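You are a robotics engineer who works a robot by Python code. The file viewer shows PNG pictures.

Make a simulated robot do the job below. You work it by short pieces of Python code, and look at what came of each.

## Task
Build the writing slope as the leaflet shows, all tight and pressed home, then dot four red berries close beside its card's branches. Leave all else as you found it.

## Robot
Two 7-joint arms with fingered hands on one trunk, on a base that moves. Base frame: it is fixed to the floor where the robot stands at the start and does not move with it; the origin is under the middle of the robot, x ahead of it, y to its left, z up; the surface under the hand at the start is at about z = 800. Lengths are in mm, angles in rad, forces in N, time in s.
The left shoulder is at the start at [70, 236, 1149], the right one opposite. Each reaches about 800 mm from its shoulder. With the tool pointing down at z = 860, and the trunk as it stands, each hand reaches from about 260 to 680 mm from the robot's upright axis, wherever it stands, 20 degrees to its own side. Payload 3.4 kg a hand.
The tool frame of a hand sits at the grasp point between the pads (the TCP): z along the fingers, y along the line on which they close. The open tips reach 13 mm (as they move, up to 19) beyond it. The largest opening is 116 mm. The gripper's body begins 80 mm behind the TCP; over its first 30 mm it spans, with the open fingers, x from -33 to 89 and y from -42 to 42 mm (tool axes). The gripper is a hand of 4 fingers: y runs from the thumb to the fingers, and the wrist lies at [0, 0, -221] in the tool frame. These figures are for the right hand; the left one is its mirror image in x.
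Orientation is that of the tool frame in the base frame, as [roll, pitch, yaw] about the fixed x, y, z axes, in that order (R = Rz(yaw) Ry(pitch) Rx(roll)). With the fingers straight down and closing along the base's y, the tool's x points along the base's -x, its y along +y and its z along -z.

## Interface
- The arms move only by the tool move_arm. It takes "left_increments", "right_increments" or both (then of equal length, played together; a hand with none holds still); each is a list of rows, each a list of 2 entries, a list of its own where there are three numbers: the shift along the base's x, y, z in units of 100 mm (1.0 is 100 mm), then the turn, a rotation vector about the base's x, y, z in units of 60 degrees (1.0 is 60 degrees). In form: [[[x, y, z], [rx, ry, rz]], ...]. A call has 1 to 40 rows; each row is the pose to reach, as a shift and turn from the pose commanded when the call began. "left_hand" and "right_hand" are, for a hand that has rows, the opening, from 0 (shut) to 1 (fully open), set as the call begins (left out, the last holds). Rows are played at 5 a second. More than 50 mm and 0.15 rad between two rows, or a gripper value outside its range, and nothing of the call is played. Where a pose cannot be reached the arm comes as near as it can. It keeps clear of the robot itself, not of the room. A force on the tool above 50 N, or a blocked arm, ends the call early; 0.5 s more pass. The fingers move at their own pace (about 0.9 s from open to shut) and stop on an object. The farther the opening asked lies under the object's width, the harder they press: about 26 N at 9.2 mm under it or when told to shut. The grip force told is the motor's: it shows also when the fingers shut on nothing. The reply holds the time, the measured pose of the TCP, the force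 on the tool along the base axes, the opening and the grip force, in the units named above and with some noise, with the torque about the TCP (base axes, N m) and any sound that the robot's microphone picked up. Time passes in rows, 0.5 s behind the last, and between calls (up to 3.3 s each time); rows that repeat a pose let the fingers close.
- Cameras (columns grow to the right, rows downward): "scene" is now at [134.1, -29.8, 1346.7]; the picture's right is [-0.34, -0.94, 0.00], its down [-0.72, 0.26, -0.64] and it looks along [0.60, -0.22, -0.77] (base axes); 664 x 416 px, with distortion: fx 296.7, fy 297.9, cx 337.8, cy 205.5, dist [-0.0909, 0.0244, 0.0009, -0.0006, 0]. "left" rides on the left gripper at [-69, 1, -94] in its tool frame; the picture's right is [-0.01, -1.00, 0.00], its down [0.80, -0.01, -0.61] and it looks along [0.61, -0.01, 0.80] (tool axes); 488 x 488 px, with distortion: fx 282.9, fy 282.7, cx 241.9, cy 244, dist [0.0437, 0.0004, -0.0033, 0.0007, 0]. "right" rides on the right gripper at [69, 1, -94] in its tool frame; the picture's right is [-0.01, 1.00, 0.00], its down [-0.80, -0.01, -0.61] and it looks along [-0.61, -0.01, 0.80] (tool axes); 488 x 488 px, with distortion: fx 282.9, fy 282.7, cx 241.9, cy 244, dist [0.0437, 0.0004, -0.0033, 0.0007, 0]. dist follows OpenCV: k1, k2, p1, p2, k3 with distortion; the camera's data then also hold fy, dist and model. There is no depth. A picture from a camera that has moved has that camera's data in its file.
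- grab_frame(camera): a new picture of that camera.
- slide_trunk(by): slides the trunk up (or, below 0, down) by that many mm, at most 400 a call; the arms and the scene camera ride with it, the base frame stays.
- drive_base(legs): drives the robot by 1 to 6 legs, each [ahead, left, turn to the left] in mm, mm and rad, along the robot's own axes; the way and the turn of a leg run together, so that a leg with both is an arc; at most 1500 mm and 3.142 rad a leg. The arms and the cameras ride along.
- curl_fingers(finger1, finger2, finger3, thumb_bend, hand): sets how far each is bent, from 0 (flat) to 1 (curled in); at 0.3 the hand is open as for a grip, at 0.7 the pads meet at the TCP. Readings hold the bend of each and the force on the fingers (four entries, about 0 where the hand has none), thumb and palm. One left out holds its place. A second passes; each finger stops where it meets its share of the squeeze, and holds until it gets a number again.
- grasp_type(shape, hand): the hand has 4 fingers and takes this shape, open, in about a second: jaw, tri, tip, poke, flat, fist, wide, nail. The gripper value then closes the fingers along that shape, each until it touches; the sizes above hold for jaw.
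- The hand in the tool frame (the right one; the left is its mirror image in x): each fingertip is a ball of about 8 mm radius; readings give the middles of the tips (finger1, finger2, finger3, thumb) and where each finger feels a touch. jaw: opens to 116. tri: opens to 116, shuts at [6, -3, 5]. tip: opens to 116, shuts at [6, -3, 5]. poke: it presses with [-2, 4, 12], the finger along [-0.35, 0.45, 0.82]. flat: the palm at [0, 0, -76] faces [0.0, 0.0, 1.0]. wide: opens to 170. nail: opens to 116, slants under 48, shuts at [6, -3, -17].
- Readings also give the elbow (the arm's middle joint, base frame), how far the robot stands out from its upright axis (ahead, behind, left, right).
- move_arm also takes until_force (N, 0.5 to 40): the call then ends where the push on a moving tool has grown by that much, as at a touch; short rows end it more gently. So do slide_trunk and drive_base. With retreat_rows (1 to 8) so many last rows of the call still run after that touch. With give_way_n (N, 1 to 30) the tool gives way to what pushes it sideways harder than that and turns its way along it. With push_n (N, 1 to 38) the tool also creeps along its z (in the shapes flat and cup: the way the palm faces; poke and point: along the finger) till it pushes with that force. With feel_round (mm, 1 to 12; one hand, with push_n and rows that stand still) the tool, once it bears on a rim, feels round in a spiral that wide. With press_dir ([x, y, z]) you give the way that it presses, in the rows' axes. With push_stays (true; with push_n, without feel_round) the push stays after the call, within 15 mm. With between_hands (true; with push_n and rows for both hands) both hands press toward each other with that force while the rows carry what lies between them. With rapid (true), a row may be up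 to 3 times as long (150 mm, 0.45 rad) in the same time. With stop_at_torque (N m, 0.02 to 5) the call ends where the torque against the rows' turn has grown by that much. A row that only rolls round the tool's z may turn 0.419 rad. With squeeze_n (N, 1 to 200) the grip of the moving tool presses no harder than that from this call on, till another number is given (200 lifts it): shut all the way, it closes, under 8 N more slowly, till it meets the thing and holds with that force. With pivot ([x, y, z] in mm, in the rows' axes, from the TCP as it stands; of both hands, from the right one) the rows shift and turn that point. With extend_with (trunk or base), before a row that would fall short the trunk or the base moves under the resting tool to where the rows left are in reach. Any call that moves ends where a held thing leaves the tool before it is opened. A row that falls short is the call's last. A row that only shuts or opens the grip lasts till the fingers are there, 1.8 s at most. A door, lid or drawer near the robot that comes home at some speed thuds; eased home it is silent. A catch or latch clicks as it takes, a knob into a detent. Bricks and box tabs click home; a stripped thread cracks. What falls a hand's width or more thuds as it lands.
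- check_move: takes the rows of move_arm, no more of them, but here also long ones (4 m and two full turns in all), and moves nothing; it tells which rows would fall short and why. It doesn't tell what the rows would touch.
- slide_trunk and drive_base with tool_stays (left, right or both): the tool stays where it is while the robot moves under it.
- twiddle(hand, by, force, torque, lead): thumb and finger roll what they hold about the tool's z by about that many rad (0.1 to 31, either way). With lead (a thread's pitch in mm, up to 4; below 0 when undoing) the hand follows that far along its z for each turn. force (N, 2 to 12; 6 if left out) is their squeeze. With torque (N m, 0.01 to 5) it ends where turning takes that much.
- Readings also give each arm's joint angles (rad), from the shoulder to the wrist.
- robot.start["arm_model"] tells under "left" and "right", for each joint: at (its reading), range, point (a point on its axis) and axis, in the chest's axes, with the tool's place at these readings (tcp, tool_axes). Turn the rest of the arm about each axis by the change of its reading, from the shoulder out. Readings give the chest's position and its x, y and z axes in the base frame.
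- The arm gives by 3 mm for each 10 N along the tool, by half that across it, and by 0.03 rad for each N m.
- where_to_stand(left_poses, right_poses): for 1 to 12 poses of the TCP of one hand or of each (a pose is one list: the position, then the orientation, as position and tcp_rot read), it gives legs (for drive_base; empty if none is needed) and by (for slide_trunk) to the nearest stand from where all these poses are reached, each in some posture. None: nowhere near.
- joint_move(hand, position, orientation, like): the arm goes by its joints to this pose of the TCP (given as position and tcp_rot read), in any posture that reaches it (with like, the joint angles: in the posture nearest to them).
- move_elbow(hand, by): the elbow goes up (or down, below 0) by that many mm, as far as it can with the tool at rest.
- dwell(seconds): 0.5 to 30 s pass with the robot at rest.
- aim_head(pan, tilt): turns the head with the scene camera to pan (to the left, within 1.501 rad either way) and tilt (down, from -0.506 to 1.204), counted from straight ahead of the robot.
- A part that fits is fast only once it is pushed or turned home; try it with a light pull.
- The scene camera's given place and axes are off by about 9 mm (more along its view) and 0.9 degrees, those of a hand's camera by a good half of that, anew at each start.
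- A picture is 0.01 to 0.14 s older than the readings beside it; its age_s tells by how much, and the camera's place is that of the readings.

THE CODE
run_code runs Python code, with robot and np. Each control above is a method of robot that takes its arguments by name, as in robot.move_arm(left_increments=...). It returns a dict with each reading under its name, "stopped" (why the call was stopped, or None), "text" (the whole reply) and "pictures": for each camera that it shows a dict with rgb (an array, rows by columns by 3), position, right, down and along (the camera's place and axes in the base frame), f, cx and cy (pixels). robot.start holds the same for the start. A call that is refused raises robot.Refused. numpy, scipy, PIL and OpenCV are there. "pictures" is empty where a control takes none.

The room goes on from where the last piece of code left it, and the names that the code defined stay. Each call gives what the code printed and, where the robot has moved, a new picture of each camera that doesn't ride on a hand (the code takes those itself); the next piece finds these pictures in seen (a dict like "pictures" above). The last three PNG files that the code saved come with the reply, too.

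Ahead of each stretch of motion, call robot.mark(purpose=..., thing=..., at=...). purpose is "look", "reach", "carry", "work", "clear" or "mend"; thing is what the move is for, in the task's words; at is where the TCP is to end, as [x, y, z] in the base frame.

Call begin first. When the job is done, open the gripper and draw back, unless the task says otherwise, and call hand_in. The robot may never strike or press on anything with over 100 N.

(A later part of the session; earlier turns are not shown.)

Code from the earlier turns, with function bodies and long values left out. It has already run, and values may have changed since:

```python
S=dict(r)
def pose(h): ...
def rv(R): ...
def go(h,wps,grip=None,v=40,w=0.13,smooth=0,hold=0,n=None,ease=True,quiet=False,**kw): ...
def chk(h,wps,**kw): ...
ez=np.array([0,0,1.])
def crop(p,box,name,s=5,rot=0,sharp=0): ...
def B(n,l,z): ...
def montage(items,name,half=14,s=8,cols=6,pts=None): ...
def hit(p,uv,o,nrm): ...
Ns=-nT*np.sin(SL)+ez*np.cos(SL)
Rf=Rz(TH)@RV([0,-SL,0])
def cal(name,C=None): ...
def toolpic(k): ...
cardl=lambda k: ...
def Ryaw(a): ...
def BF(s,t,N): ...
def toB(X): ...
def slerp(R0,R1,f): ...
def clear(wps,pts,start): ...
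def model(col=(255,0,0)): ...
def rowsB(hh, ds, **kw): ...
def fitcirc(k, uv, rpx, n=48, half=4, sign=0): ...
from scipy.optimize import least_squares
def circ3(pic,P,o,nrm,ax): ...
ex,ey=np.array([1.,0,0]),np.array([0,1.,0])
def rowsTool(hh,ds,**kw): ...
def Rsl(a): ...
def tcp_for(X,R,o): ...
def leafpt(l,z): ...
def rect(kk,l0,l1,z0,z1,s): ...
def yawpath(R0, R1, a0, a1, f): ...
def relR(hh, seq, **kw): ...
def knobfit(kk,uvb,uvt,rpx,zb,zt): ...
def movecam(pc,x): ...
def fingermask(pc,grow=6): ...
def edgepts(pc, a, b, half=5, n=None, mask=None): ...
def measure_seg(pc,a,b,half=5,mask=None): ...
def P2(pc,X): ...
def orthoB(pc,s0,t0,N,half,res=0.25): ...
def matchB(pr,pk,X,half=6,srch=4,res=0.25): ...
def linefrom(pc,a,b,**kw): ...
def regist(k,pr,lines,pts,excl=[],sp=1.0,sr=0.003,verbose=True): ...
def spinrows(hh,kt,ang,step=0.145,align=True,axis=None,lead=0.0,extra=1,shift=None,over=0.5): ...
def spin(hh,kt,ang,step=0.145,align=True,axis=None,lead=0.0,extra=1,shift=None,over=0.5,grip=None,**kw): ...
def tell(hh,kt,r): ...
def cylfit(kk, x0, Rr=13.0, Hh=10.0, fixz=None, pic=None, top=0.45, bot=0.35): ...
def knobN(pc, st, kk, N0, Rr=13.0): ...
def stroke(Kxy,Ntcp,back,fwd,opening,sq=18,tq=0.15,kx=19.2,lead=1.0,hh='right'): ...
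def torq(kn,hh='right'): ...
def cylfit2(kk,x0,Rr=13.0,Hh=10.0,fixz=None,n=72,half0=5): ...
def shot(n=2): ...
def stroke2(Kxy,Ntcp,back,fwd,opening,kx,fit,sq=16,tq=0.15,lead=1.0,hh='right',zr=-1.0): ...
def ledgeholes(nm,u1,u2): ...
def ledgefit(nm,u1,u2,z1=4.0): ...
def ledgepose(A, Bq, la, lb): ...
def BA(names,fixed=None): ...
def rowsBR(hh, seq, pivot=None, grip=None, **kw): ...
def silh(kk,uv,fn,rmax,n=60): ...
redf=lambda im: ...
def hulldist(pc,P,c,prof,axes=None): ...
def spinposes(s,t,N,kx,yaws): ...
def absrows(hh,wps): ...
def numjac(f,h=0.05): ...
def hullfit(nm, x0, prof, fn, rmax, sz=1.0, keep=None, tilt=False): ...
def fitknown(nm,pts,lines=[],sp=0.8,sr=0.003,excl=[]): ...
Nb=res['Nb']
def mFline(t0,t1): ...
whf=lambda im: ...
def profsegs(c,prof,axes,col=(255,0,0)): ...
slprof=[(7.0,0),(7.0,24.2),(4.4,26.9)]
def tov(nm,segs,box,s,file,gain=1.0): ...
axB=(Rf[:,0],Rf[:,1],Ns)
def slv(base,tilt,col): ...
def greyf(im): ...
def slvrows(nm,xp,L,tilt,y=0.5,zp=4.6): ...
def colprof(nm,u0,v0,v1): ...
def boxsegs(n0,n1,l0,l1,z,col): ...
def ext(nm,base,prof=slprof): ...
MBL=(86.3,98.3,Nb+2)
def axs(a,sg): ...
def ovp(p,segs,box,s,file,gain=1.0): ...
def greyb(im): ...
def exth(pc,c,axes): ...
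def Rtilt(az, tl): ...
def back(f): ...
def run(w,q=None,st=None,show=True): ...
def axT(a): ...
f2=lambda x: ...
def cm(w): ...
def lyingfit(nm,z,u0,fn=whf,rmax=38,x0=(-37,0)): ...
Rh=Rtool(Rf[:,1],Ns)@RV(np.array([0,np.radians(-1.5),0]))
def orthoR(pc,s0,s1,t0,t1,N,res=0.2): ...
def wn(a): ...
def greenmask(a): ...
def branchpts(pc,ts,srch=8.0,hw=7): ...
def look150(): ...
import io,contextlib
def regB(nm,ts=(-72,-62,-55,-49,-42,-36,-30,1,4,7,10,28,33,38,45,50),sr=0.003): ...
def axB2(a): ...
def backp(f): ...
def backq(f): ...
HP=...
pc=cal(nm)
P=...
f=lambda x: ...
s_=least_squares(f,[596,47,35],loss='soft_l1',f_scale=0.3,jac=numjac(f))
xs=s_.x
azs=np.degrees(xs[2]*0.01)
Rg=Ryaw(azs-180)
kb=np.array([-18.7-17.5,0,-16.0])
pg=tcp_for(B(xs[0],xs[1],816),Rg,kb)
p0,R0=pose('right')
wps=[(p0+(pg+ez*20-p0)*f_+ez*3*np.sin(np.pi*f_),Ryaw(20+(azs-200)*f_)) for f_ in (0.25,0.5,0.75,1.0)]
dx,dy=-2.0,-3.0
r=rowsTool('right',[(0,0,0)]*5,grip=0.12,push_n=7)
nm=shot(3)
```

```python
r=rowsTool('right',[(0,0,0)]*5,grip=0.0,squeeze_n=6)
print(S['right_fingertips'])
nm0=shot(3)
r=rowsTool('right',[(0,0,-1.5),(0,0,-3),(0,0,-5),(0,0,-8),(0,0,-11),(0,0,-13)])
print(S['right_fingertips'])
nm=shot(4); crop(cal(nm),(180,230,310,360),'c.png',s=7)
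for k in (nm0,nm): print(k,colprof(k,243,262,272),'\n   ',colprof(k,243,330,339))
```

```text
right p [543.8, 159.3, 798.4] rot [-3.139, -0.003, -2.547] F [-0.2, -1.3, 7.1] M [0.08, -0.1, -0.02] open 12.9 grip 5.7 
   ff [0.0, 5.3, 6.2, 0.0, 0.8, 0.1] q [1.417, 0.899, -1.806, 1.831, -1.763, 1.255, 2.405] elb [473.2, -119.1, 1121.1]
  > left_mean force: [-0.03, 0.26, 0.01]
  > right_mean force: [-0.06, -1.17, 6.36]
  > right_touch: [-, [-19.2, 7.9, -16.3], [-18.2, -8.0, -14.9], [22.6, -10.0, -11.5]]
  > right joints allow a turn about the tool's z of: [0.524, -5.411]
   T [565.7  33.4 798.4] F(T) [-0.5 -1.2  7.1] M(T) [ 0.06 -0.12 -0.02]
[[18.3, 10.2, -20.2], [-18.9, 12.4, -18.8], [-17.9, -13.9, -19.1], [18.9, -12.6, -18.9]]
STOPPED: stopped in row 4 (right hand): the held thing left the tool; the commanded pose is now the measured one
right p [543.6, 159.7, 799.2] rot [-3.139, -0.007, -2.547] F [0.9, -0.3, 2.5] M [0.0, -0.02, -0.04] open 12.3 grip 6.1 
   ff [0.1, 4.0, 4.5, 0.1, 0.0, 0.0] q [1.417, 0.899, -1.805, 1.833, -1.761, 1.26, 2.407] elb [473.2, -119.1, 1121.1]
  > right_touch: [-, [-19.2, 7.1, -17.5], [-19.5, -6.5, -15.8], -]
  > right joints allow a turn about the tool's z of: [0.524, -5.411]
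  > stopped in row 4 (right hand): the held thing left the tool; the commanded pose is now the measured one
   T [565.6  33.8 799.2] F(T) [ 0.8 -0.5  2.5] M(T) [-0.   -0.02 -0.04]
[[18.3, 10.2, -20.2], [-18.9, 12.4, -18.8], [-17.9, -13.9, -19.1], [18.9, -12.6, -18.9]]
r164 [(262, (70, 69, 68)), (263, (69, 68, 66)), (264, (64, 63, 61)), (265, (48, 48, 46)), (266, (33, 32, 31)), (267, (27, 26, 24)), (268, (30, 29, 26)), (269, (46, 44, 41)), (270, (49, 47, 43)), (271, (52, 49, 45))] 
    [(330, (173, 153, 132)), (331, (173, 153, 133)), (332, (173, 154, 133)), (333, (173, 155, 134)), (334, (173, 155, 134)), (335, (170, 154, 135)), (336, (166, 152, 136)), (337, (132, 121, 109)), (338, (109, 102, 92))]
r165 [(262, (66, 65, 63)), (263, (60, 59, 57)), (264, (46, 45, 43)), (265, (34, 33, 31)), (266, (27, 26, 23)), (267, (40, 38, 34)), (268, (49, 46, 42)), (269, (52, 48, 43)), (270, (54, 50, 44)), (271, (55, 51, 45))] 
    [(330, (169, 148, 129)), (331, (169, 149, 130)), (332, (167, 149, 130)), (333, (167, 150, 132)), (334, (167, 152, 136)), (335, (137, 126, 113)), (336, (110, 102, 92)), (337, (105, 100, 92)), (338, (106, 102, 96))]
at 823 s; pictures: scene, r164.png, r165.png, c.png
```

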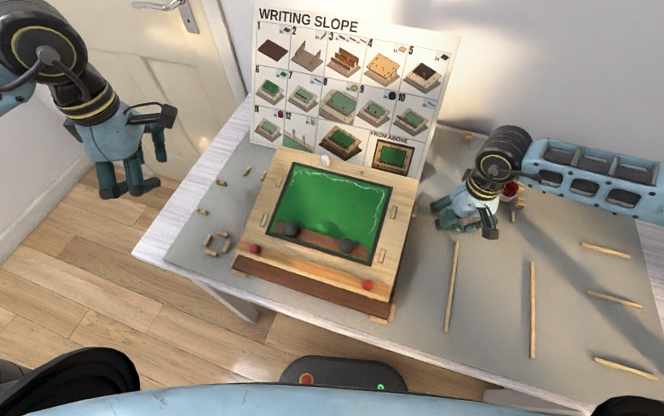

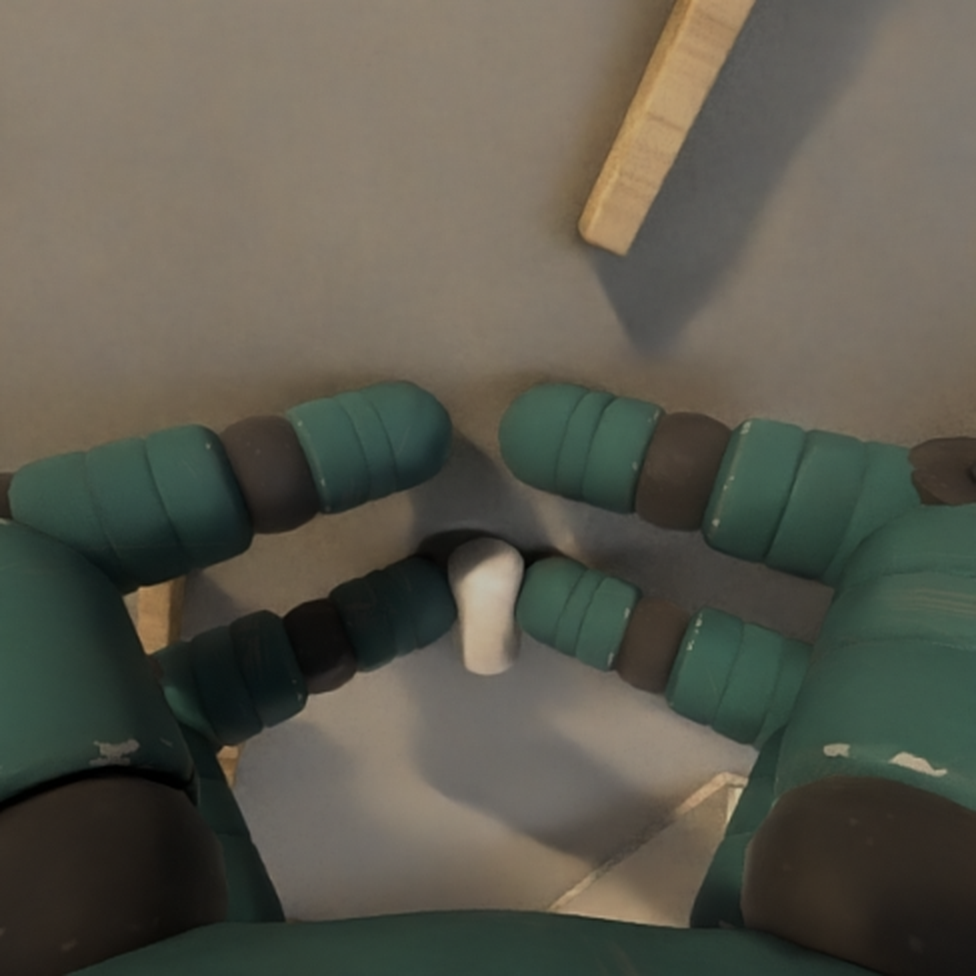

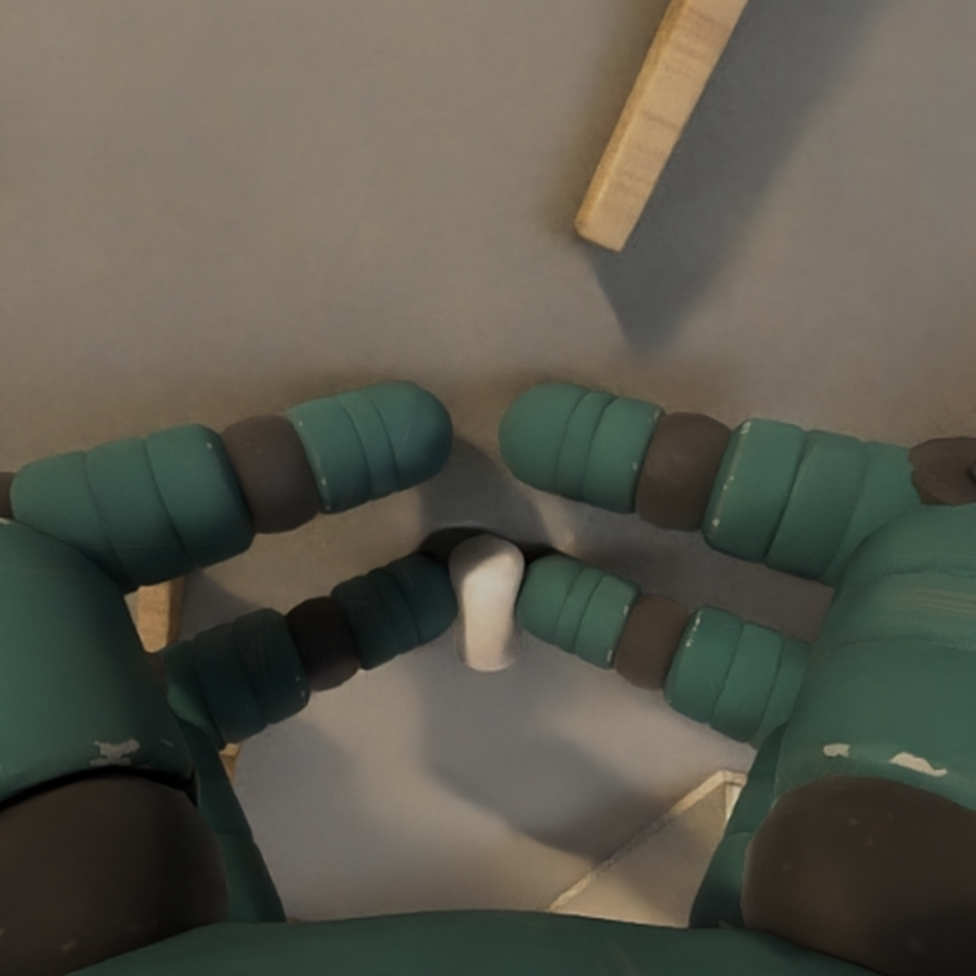

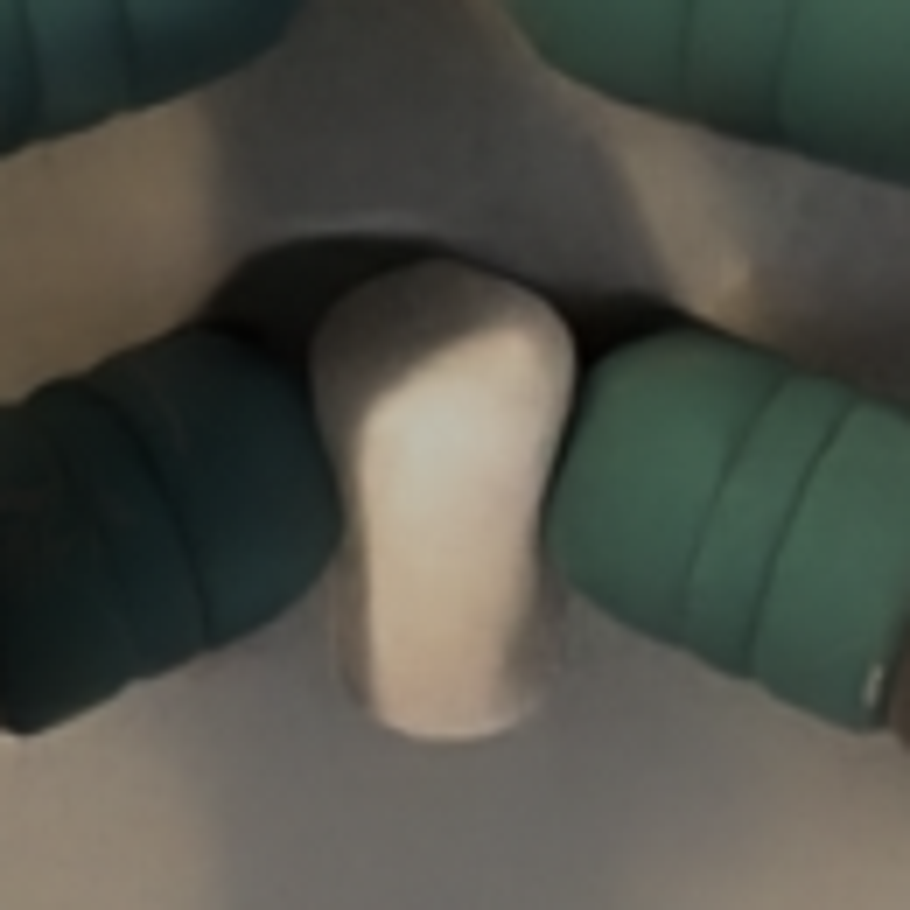

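```python
r=rowsTool('right',[(0,0,-1.5),(0,0,-3),(0,0,-5),(0,0,-8),(0,0,-11),(0,0,-13)])
print(S['right_fingertips'])
nm=shot(4); crop(cal(nm),(180,230,310,360),'c.png',s=7)
for k in (nm,): print(k,colprof(k,243,260,270),'\n   ',colprof(k,243,328,338))
```

```text
right p [542.3, 160.4, 812.4] rot [3.141, -0.009, -2.548] F [-1.4, 0.0, 0.8] M [-0.03, -0.02, -0.02] open 12.3 grip 6.0 
   ff [0.0, 3.3, 3.4, 0.0, 0.0, 0.1] q [1.438, 0.908, -1.789, 1.852, -1.742, 1.29, 2.407] elb [475.1, -122.9, 1125.2]
  > right_touch: [-, [-19.0, 7.2, -18.9], [-19.1, -7.5, -17.8], -]
  > right joints allow a turn about the tool's z of: [0.524, -5.411]
   T [564.5  34.8 812.4] F(T) [-1.4  0.3  0.8] M(T) [-0.03 -0.01 -0.02]
[[18.3, 10.2, -20.2], [-18.9, 12.4, -18.8], [-17.9, -13.9, -19.1], [18.9, -12.6, -18.9]]
r166 [(260, (105, 91, 73)), (261, (104, 90, 72)), (262, (103, 89, 71)), (263, (102, 88, 70)), (264, (101, 87, 70)), (265, (96, 83, 67)), (266, (89, 78, 63)), (267, (77, 67, 56)), (268, (75, 66, 56)), (269, (79, 70, 60))] 
    [(328, (171, 149, 130)), (329, (171, 150, 131)), (330, (169, 149, 131)), (331, (170, 150, 133)), (332, (169, 151, 134)), (333, (171, 153, 137)), (334, (166, 150, 134)), (335, (149, 135, 120)), (336, (142, 129, 115)), (337, (141, 129, 116))]
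at 826 s; pictures: scene, r166.png, c.png
```

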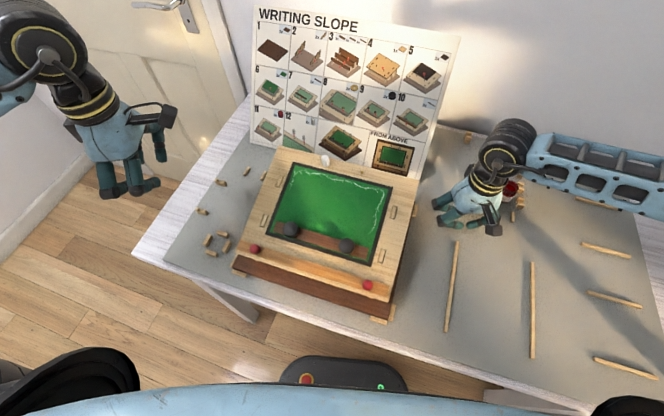

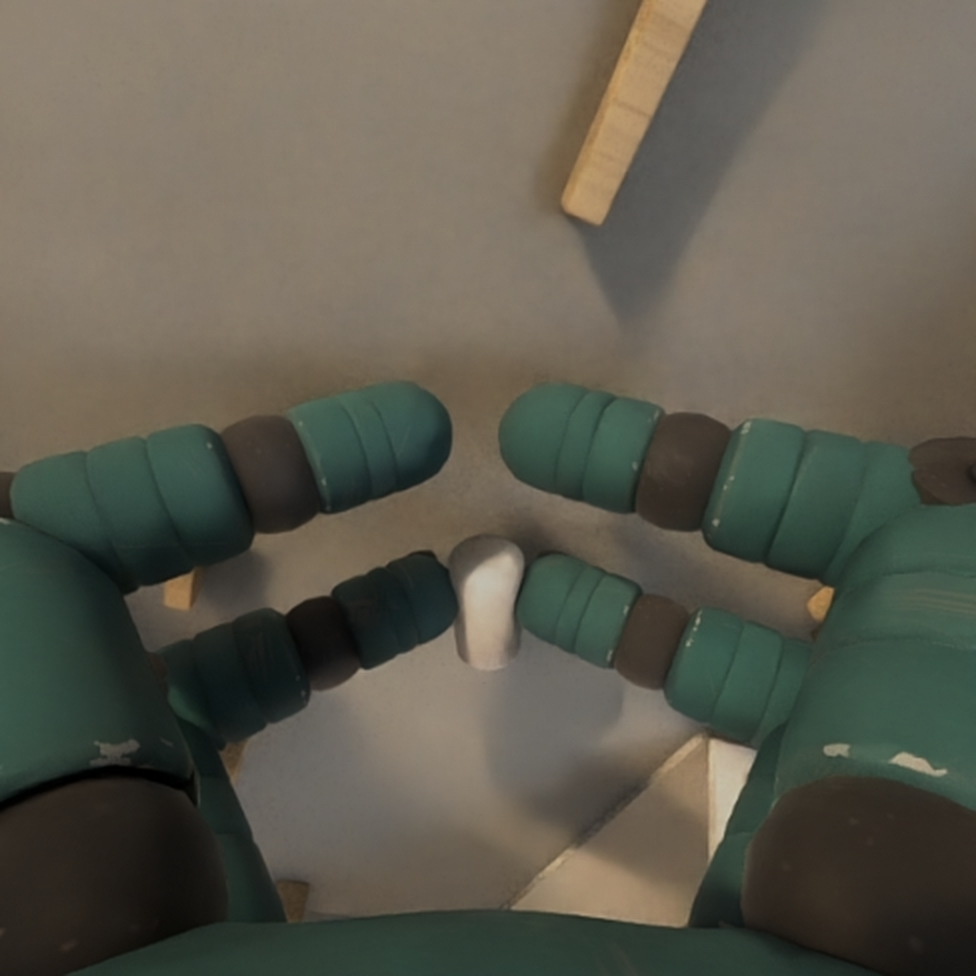

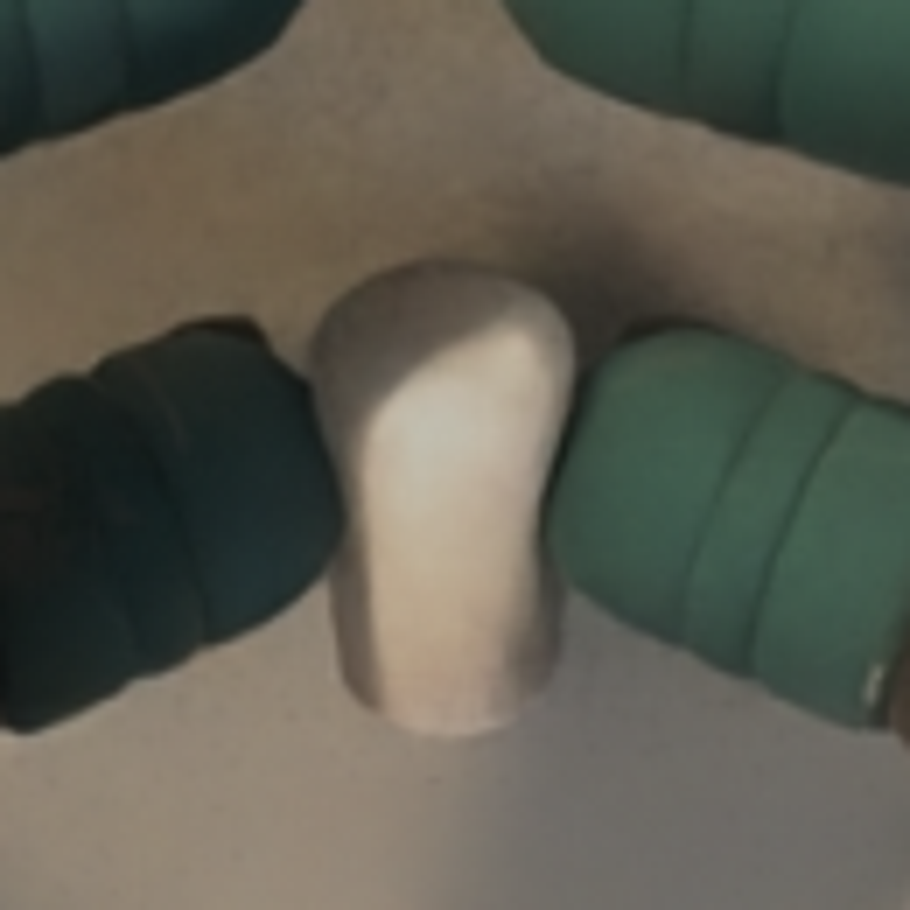

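```python
ks=np.array([-35.3,0.3,-16.5])
p0,R0=pose('right'); print(np.degrees(np.linalg.norm(rv(Rh@R0.T))))
X0=p0+R0@ks; Xh=BF(99.4,-36.5,Nb+7+16)
Xp=[X0+ez*25,B(578,45,890),B(565,65,935),B(552,120,955),B(545,190,955),Xh+Ns*8,Xh]
fs=[0.02,0.17,0.36,0.6,0.85,1,1]
WP=[(tcp_for(X,slerp(R0,Rh,f_),ks),slerp(R0,Rh,f_)) for X,f_ in zip(Xp,fs)]
run(WP); print(clear(WP,HP,(p0,R0)))
r=chk('right',WP,v=25,w=0.12,smooth=1)
if 'every row' in r['text']:
    robot.mark(purpose='carry',thing='second white sleeve onto the right back pin',at=[float(v) for v in tcp_for(BF(99.4,-34.8,Nb),Rh,ks)])
    r=go('right',WP[:4],n=36,v=6,w=0.04,smooth=6)
    nm=shot(4); crop(cal(nm),(180,230,310,360),'c.png',s=7)
    print(nm,colprof(nm,243,260,270),'\n   ',colprof(nm,243,328,338))
```

```text
122.80972003767617
   [ 1.45  0.93 -1.73  1.85 -1.67  1.34  2.39] [0.01 0.61] [ 430. -229. 1130.] wrist [ 571.   31. 1059.]
   [ 1.42  1.04 -1.59  1.86 -1.4   1.37  2.44] [0.01 0.56] [ 412. -253. 1132.] wrist [ 584.   -4. 1091.]
   [ 1.45  1.09 -1.54  1.83 -1.06  1.31  2.55] [0.02 0.45] [ 403. -264. 1138.] wrist [ 599.  -31. 1116.]
   [ 1.43  1.1  -1.61  1.83 -0.69  1.03  2.67] [0.02 0.33] [ 401. -265. 1135.] wrist [ 594.  -33. 1089.]
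   [ 1.37  1.03 -1.74  1.88 -0.17  0.61  2.51] [0.02 0.34] [ 411. -252. 1120.] wrist [ 563.   -3. 1029.]
   [ 1.13  0.9  -1.6   1.89  0.27  0.37  2.18] [0.02 0.55] [ 418. -227. 1074.] wrist [529.  43. 985.]
   [ 1.13  0.89 -1.62  1.87  0.3   0.39  2.14] [0.01 0.64] [ 419. -224. 1072.] wrist [531.  43. 977.]
[None, None, None, None, None, None, None, None, None, None, None, None, None, None, None, None, None, None, None, None, None, None, None, None, None, None, None, None, 104, 108, 87, 93, 93, 94, 82, 39, 40, 33, 35, 37, 37, 37, 37, 37, 37, 38, 38, 38, 38, 37, 36, 35, 33, 32, 31, 30]
20 rows: every row is in reach
right fingertips at the last pose, as now bent (base frame): [[469.0, 359.0, 992.0], [482.0, 361.0, 957.0], [457.0, 356.0, 950.0], [447.0, 355.0, 987.0]]
right p [477.8, 249.0, 967.6] rot [2.385, -0.715, -3.109] F [-1.1, 0.2, -0.9] M [0.01, 0.02, -0.03] open 12.2 grip 6.2 
   ff [0.0, 3.1, 2.9, 0.1, 0.0, 0.1] q [1.318, 1.101, -1.471, 1.845, -0.766, 1.056, 2.719] elb [450.5, -170.2, 1123.1]
  > right_touch: [-, [-19.2, 7.4, -18.4], [-19.1, -7.7, -17.5], -]
  > right joints allow a turn about the tool's z of: [0.349, -5.934]
r167 [(260, (178, 153, 120)), (261, (176, 151, 117)), (262, (174, 150, 116)), (263, (172, 149, 115)), (264, (169, 148, 118)), (265, (161, 145, 122)), (266, (157, 146, 132)), (267, (148, 142, 134)), (268, (145, 141, 135)), (269, (140, 137, 132))] 
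    [(328, (148, 132, 113)), (329, (155, 138, 118)), (330, (160, 143, 122)), (331, (161, 144, 123)), (332, (163, 146, 126)), (333, (154, 138, 120)), (334, (141, 126, 110)), (335, (142, 128, 111)), (336, (140, 126, 110)), (337, (140, 126, 110))]
at 836 s; pictures: scene, r167.png, c.png
```

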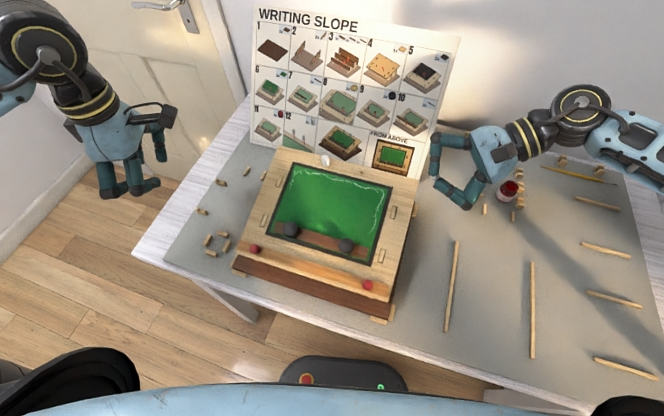

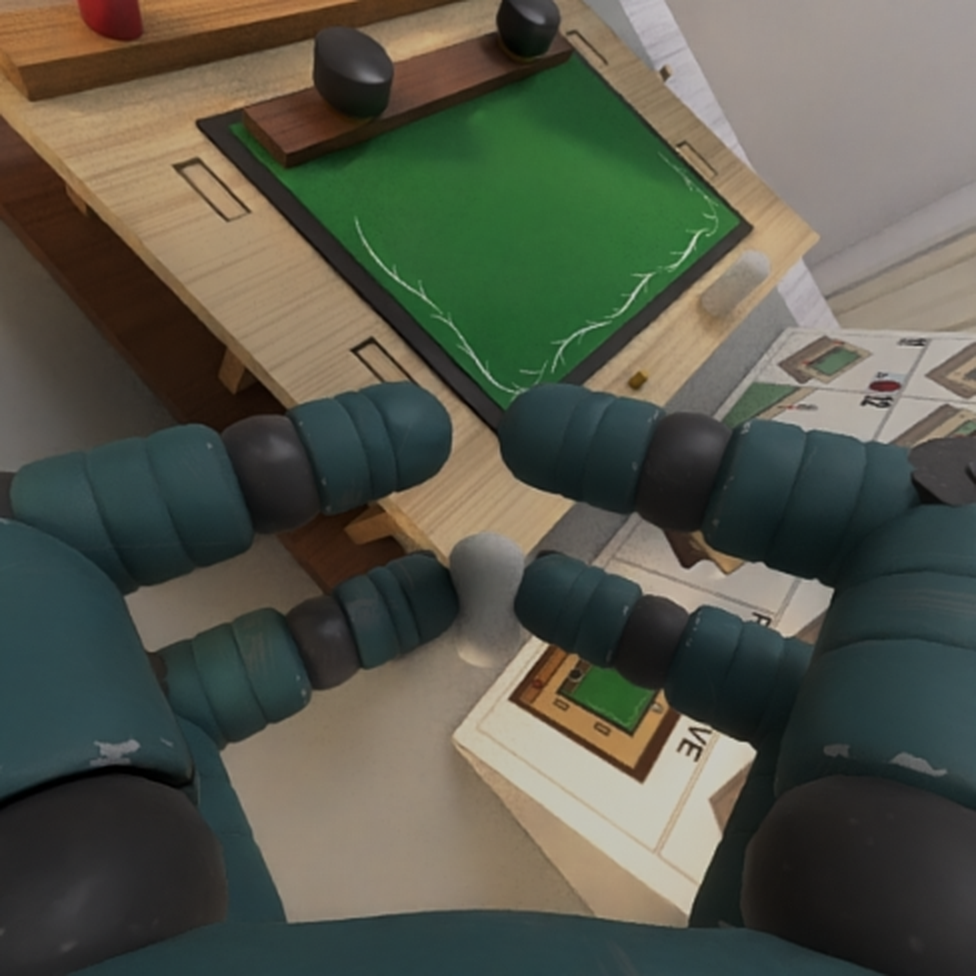

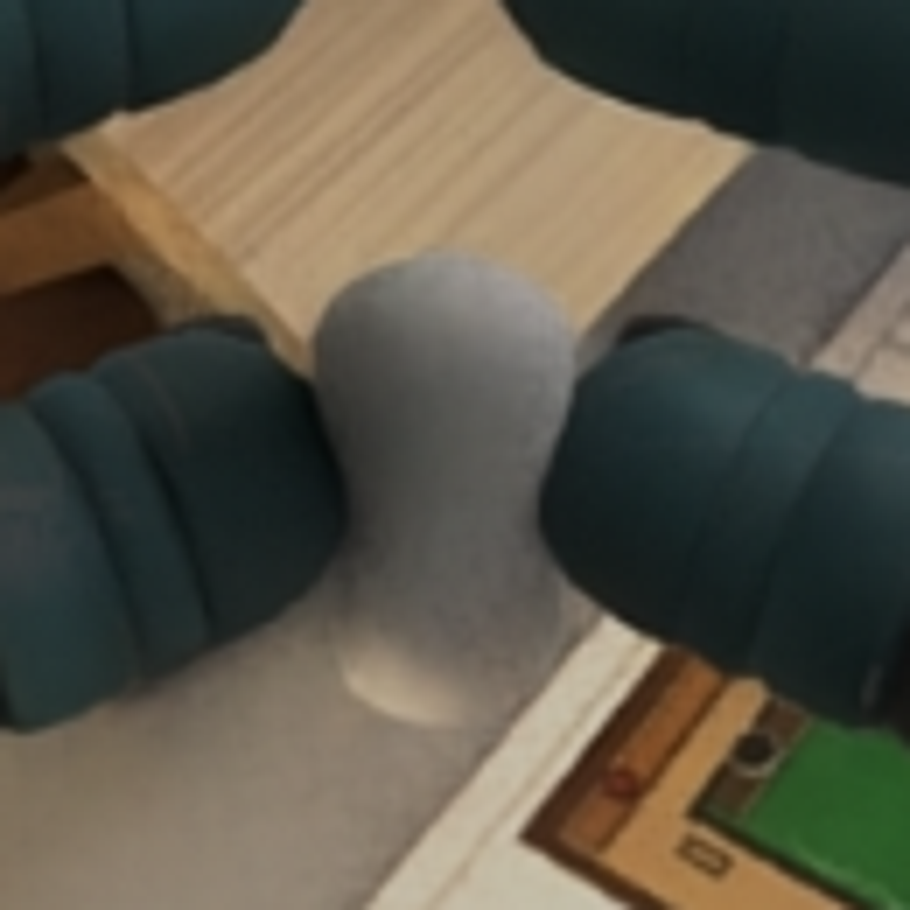

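```python
r=go('right',WP[4:],n=34,v=6,w=0.04,smooth=6,hold=1)
nm=shot(6); crop(cal(nm),(180,250,310,380),'c.png',s=7)
print(nm,colprof(nm,243,260,270),'\n   ',colprof(nm,243,328,338))
q,pt,Rt=regB(nm)
```

```text
right p [457.3, 378.2, 972.8] rot [1.678, -1.303, -3.03] F [-0.2, 0.4, -0.4] M [-0.02, 0.02, -0.01] open 11.9 grip 6.7 
   ff [0.0, 2.5, 2.5, 0.0, 0.0, 0.1] q [0.862, 0.88, -1.297, 1.899, -0.232, 0.354, 2.573] elb [437.8, -133.8, 1031.0]
  > right_touch: [-, [-18.7, 6.4, -16.1], [-18.9, -6.2, -17.4], -]
  > right joints allow a turn about the tool's z of: [1.396, -6.283]
r168 [(260, (105, 93, 77)), (261, (102, 91, 76)), (262, (105, 98, 85)), (263, (150, 145, 136)), (264, (161, 157, 152)), (265, (159, 156, 152)), (266, (155, 152, 149)), (267, (154, 151, 148)), (268, (153, 149, 147)), (269, (152, 148, 146))] 
    [(328, (63, 60, 51)), (329, (61, 57, 45)), (330, (89, 79, 63)), (331, (151, 135, 112)), (332, (154, 134, 108)), (333, (154, 133, 106)), (334, (153, 132, 104)), (335, (151, 129, 102)), (336, (152, 131, 103)), (337, (153, 131, 104))]
marks [-62, -55, -49, -42, -36, -30, 28, 33, 38, 45, 50]
r168 moved [1.8 2.1 0.4] [0.001 0.    0.004] res [-0.  -0.1  0.  -0.   0.1  0.1  0.2 -0.2 -0.1  0.2 -0.1  0.2  0.2  0.   0.2  0.2  0.1  0.5 -0.4 -3.2 -0.7 -4.4] []
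at 845 s; pictures: scene, r168.png, c.png
```

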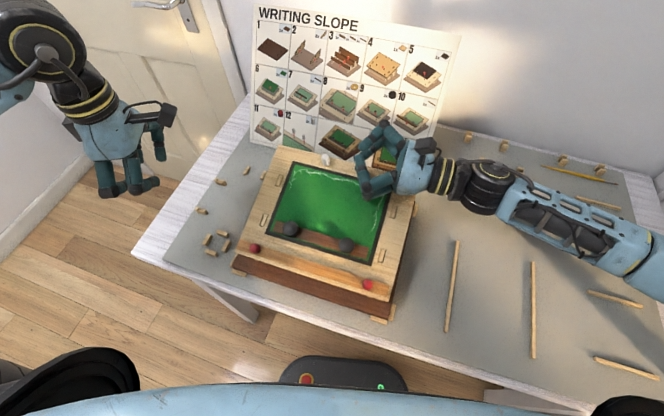

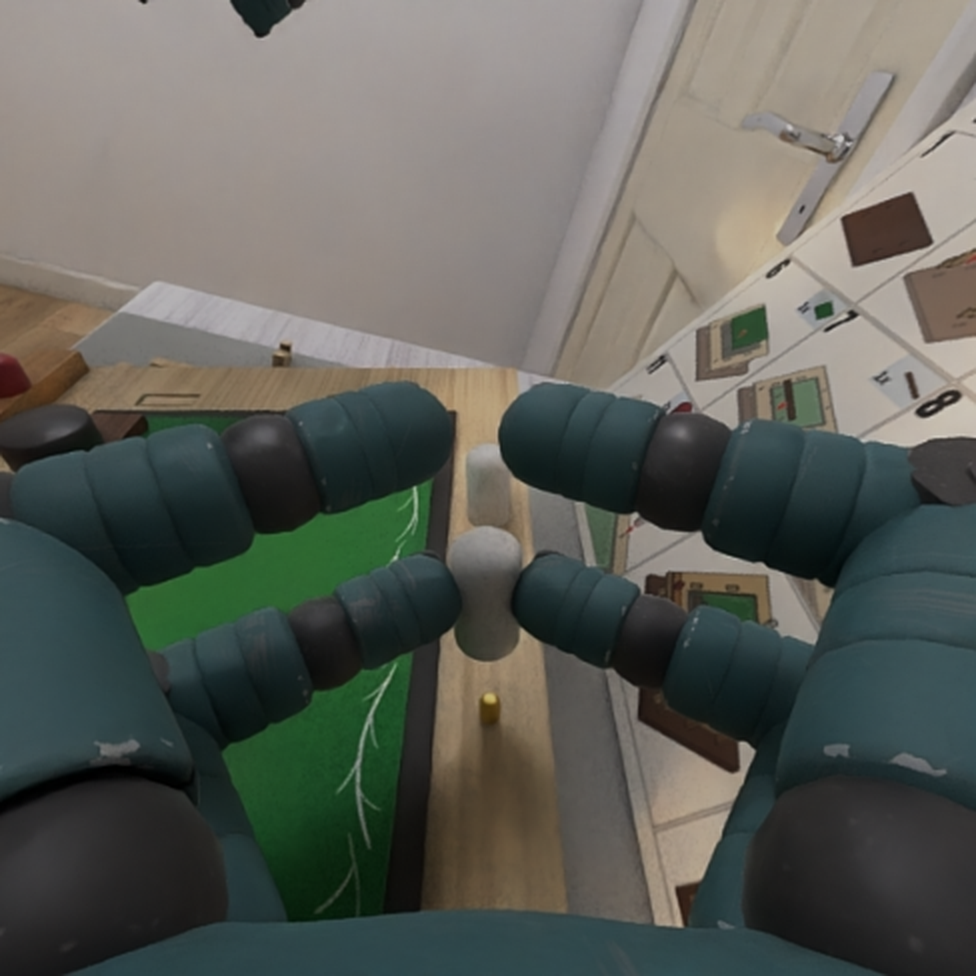

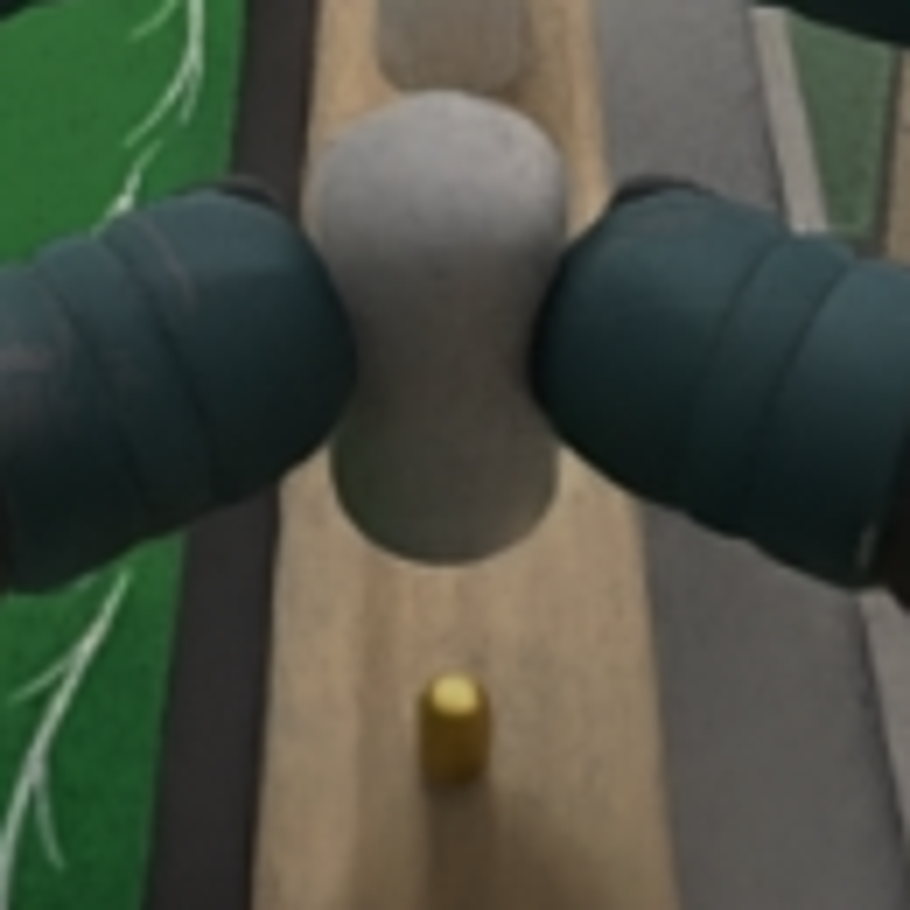

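```python
def regP(nm,ts,extra=[],sr=0.003,thr=0.85):
    with contextlib.redirect_stdout(io.StringIO()):
        b=branchpts(cal(nm),ts,hw=6)
        q,pt,Rt=fitknown(nm,b+extra,sp=8,sr=sr)
    res=[np.linalg.norm(P2(q,BF(*X))[0]-np.array(u)) for u,X in b]
    b=[x for x,e in zip(b,res) if e<0.8]; print('marks',[x[1][1] for x in b])
    return fitknown(nm,b+extra,sp=8,sr=sr)
montage([('r168',(228.3,205.5),'BL'),('r168',(258,184.6),'corner'),('r168',(244.6,349),'tip'),('r168',(244.8,358),'foot'),('r168',(243.2,322),'base')],'m.png',half=18,s=8,cols=5)
ks=np.array([-35.25,0.15,-14.35]); tp=toolpic('r168')
X=np.array(profsegs(ks,slprof,(ey,ez,ex))[0][1]); uv=P2(tp,X); print(exth(tp,ks,(ey,ez,ex)).round(1),uv[:,0].min().round(1),uv[:,0].max().round(1))
for ex_ in ([],[((228.3,205.5),MBL)]):
    q,pt,Rt=regP('r168',(-62,-55,-49,-42,-36,-30,24,28,33,38),ex_)
    tip=hit(q,(244.6,349),BF(0,0,Nb+7),Ns); foot=hit(q,(244.8,362),BF(0,0,Nb),Ns)
    print('tip',toB(tip).round(2),'foot',toB(foot).round(2),'sleeve base',toB(pt+Rt@ks).round(2),(Rf.T@Rt[:,0]).round(3))
```

```text
[262.6 330.2] 226.8 259.3
marks [-62, -55, -49, -42, -36, -30, 24, 28, 33, 38]
r168 moved [1.7 2.3 0.2] [0.    0.    0.003] res [ 0.  -0.   0.   0.   0.1  0.   0.2 -0.2 -0.1  0.1 -0.1  0.1 -0.2  0.   0.  -0.2  0.  -0.1  0.   0.2] []
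tip [ 99.31 -34.5    8.93] foot [ 99.39 -36.94   1.93] sleeve base [ 98.68 -29.96  27.15] [-0.003  0.031  1.   ]
marks [-62, -55, -49, -42, -36, -30, 24, 28, 33, 38]
r168 moved [1.7 2.4 0.2] [ 0.    -0.     0.004] res [-0.  -0.   0.   0.   0.1  0.   0.2 -0.2 -0.1  0.1 -0.1  0.1 -0.1  0.   0.1 -0.2  0.1 -0.1  0.1  0.2 -0.9 -0. ] []
tip [ 99.31 -34.48   8.93] foot [ 99.38 -36.92   1.93] sleeve base [ 98.67 -29.93  27.14] [-0.003  0.031  1.   ]
at 845 s; pictures: m.png
```

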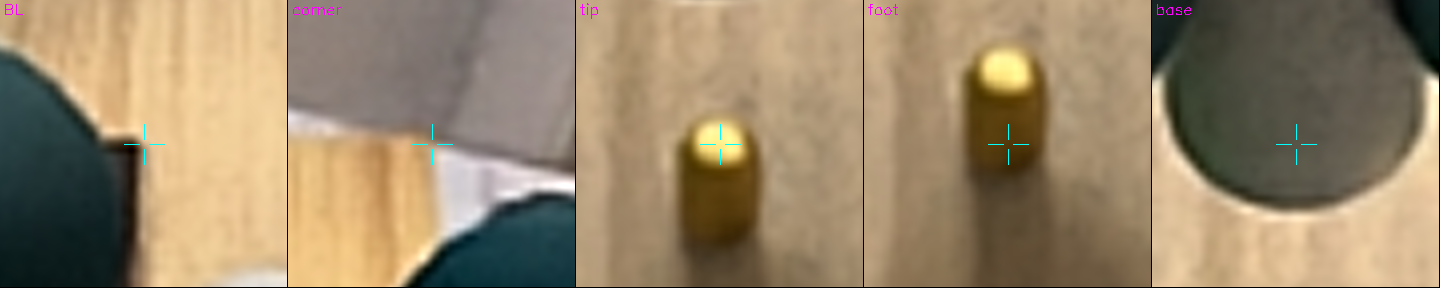

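```python
D=np.array([0.4,-4.6,-15.0,0.031,0,0]); fr=[0.03,0.1,0.2,0.33,0.47,0.61,0.74,0.86,0.95,1,1]
r=rowsBR('right',[tuple(D*np.array([min(1,f_*1.3),min(1,f_*1.3),f_,f_,0,0])) for f_ in fr],pivot=ks)
def edge_row(nm,u,v0,v1):
    a=cal(nm)['rgb'][v0:v1,u-2:u+3].mean(1); g=np.linalg.norm(np.diff(a,axis=0),axis=1); j=g.argmax(); w=g[max(j-1,0):j+2]; return round(v0+0.5+(np.arange(max(j-1,0),max(j-1,0)+len(w))*w).sum()/w.sum(),2)
def lookS():
    nm=shot(6); crop(cal(nm),(180,250,310,380),'c.png',s=7)
    print(nm,'rows',edge_row(nm,243,256,268),edge_row(nm,234,322,332),'(r168:',edge_row('r168',243,256,268),edge_row('r168',234,322,332),')')
    q,pt,Rt=regP(nm,(-72,-62,-55,-49,-44,1,4,7,10,13))
    print('sleeve base',toB(pt+Rt@ks).round(2),(Rf.T@Rt[:,0]).round(3))
    ovp(q,profsegs(BF(99.35,-34.5,Nb),[(2.5,0),(2.5,6),(1.8,7)],axB,(0,255,255))+profsegs(pt+Rt@ks,slprof,(Rt[:,1],Rt[:,2],Rt[:,0])),(212,255,272,345),11,'o.png',1.3)
    return q,pt,Rt
q,pt,Rt=lookS()
```

```text
t 850 yaw 72 q7 2.506 at [ 98.4 -37.9  12.4] F [ 0.2  0.1 -0.7] Mk [-0.015 -0.006 -0.033] ff [0.0, 2.4, 2.4, 0.0, 0.1, 0.0] open 11.9 None
r169 rows 262.47 328.37 (r168: 262.59 328.23 )
marks [-72, -62, -55, -49, 1, 4, 7, 10, 13]
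r169 moved [1.7 2.2 0.2] [ 0.    -0.     0.004] res [ 0.2  0.1  0.  -0.2  0.   0.2 -0.2 -0.1 -0.1 -0.  -0.   0.  -0.   0.  -0.   0.   0.  -0.1] []
sleeve base [ 98.94 -35.11  11.62] [0.001 0.006 1.   ]
at 850 s; pictures: scene, r169.png, c.png, o.png
```

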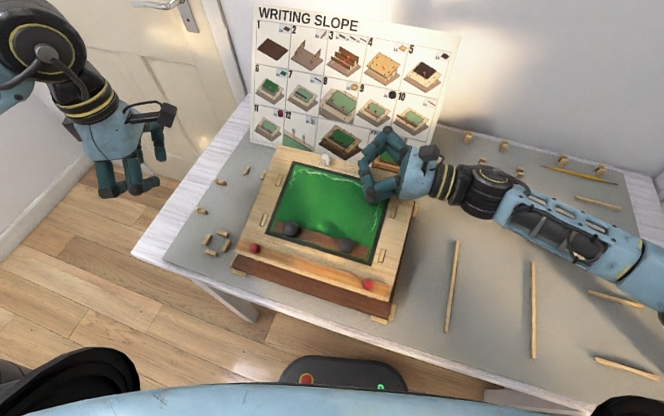

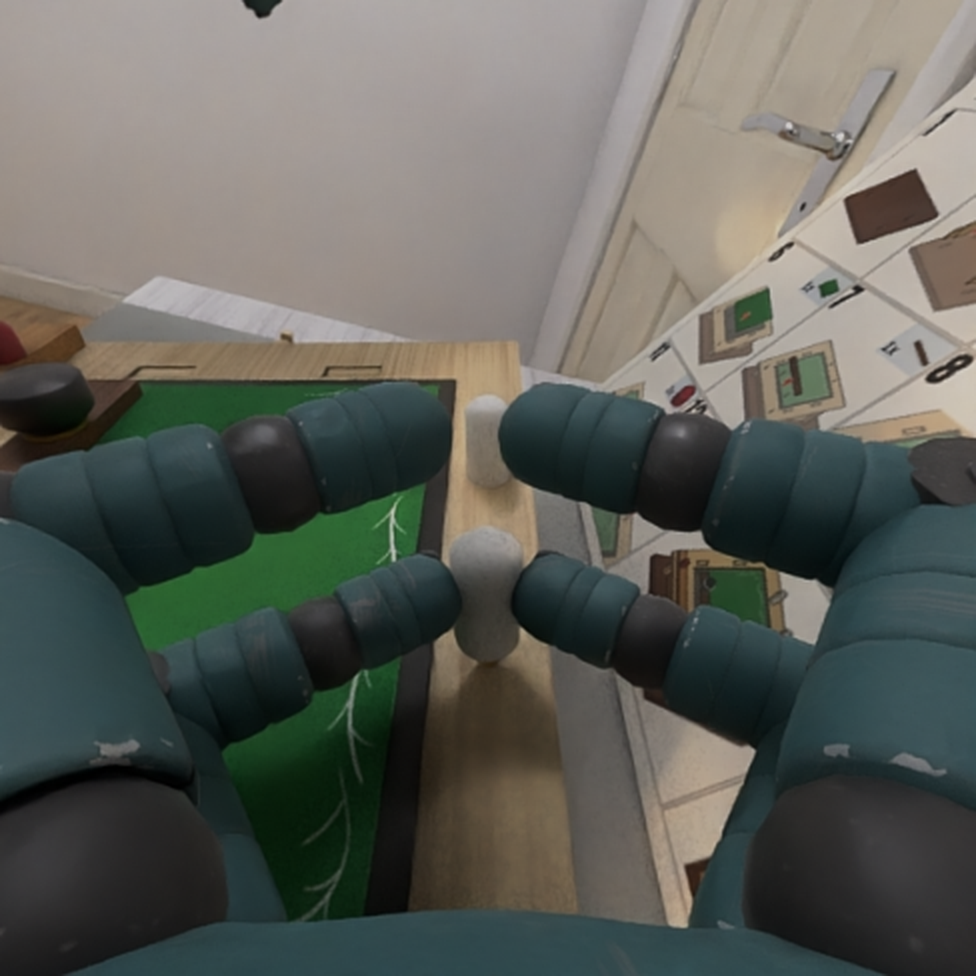

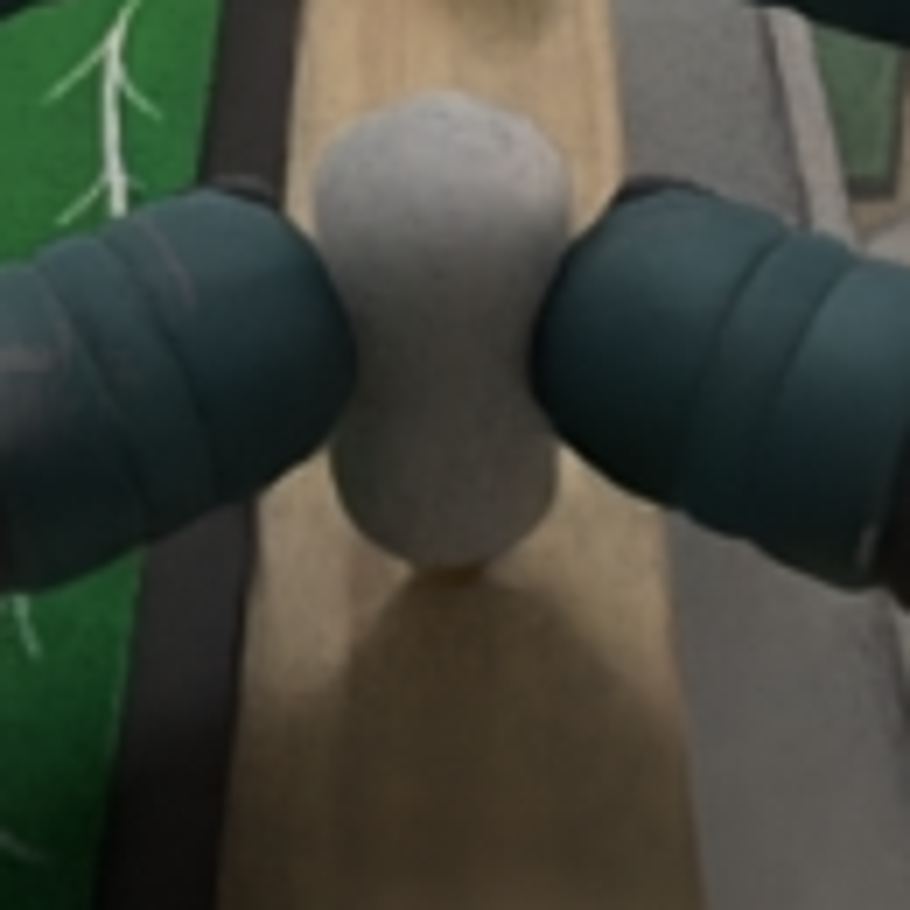

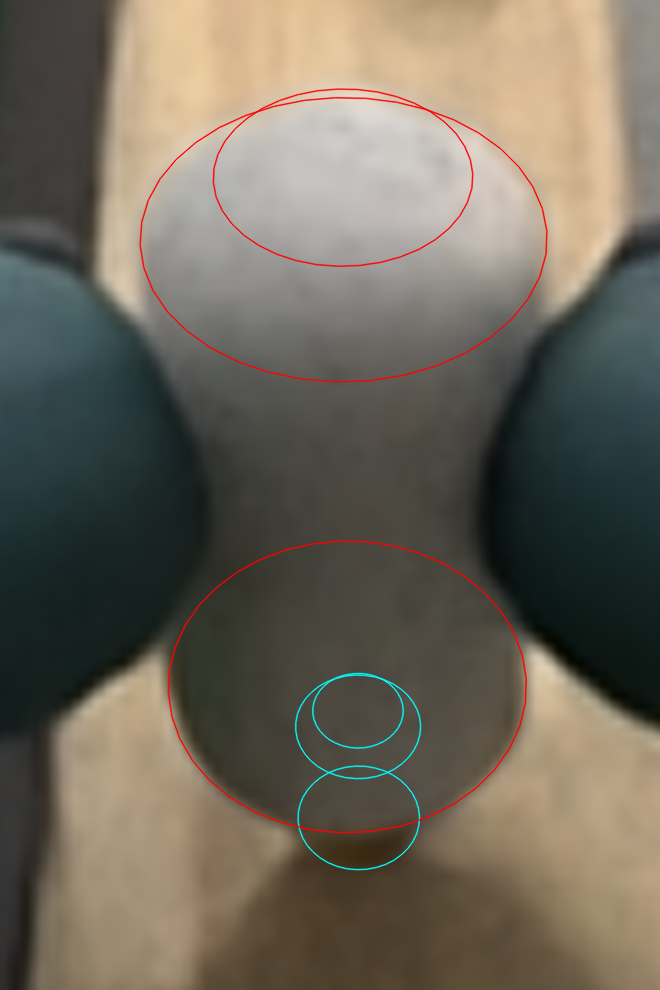

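```python
import inspect
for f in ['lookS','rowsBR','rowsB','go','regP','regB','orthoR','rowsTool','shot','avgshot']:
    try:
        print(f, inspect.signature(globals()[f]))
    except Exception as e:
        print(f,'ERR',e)
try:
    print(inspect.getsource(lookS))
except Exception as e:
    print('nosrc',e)
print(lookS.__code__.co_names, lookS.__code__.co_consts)
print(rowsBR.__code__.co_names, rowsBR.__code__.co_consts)
lookS()
```

```text
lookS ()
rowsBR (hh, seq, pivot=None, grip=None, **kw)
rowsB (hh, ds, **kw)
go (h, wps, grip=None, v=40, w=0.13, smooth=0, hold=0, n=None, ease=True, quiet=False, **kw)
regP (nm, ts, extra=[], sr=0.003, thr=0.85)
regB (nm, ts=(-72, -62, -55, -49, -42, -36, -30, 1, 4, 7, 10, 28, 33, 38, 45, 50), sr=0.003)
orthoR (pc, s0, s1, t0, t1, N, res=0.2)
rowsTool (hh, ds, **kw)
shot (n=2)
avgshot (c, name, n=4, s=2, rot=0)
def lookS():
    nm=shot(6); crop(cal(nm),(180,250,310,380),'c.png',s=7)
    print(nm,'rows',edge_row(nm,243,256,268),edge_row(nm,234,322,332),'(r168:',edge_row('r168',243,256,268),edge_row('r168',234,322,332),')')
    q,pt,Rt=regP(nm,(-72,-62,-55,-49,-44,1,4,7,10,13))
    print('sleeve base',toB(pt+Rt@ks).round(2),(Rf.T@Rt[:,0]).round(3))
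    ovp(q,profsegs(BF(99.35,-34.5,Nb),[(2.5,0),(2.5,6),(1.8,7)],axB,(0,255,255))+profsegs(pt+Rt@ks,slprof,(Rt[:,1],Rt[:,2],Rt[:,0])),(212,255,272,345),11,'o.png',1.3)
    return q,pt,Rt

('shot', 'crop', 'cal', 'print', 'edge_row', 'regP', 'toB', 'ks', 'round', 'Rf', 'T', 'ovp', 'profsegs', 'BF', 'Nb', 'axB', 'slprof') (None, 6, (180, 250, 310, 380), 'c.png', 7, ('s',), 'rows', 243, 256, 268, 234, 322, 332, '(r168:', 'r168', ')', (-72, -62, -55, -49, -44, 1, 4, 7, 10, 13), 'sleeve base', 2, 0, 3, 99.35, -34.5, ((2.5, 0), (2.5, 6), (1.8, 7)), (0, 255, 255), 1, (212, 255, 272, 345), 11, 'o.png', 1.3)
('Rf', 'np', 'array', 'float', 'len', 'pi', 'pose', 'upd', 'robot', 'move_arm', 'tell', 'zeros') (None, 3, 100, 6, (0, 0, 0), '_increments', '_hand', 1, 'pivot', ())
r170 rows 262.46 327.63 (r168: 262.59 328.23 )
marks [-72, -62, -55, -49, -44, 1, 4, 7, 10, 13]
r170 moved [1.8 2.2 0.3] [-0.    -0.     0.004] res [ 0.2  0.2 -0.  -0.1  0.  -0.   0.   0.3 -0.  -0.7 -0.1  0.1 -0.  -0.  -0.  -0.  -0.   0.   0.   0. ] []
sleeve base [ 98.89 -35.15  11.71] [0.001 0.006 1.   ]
at 852 s; pictures: r170.png, c.png, o.png
```

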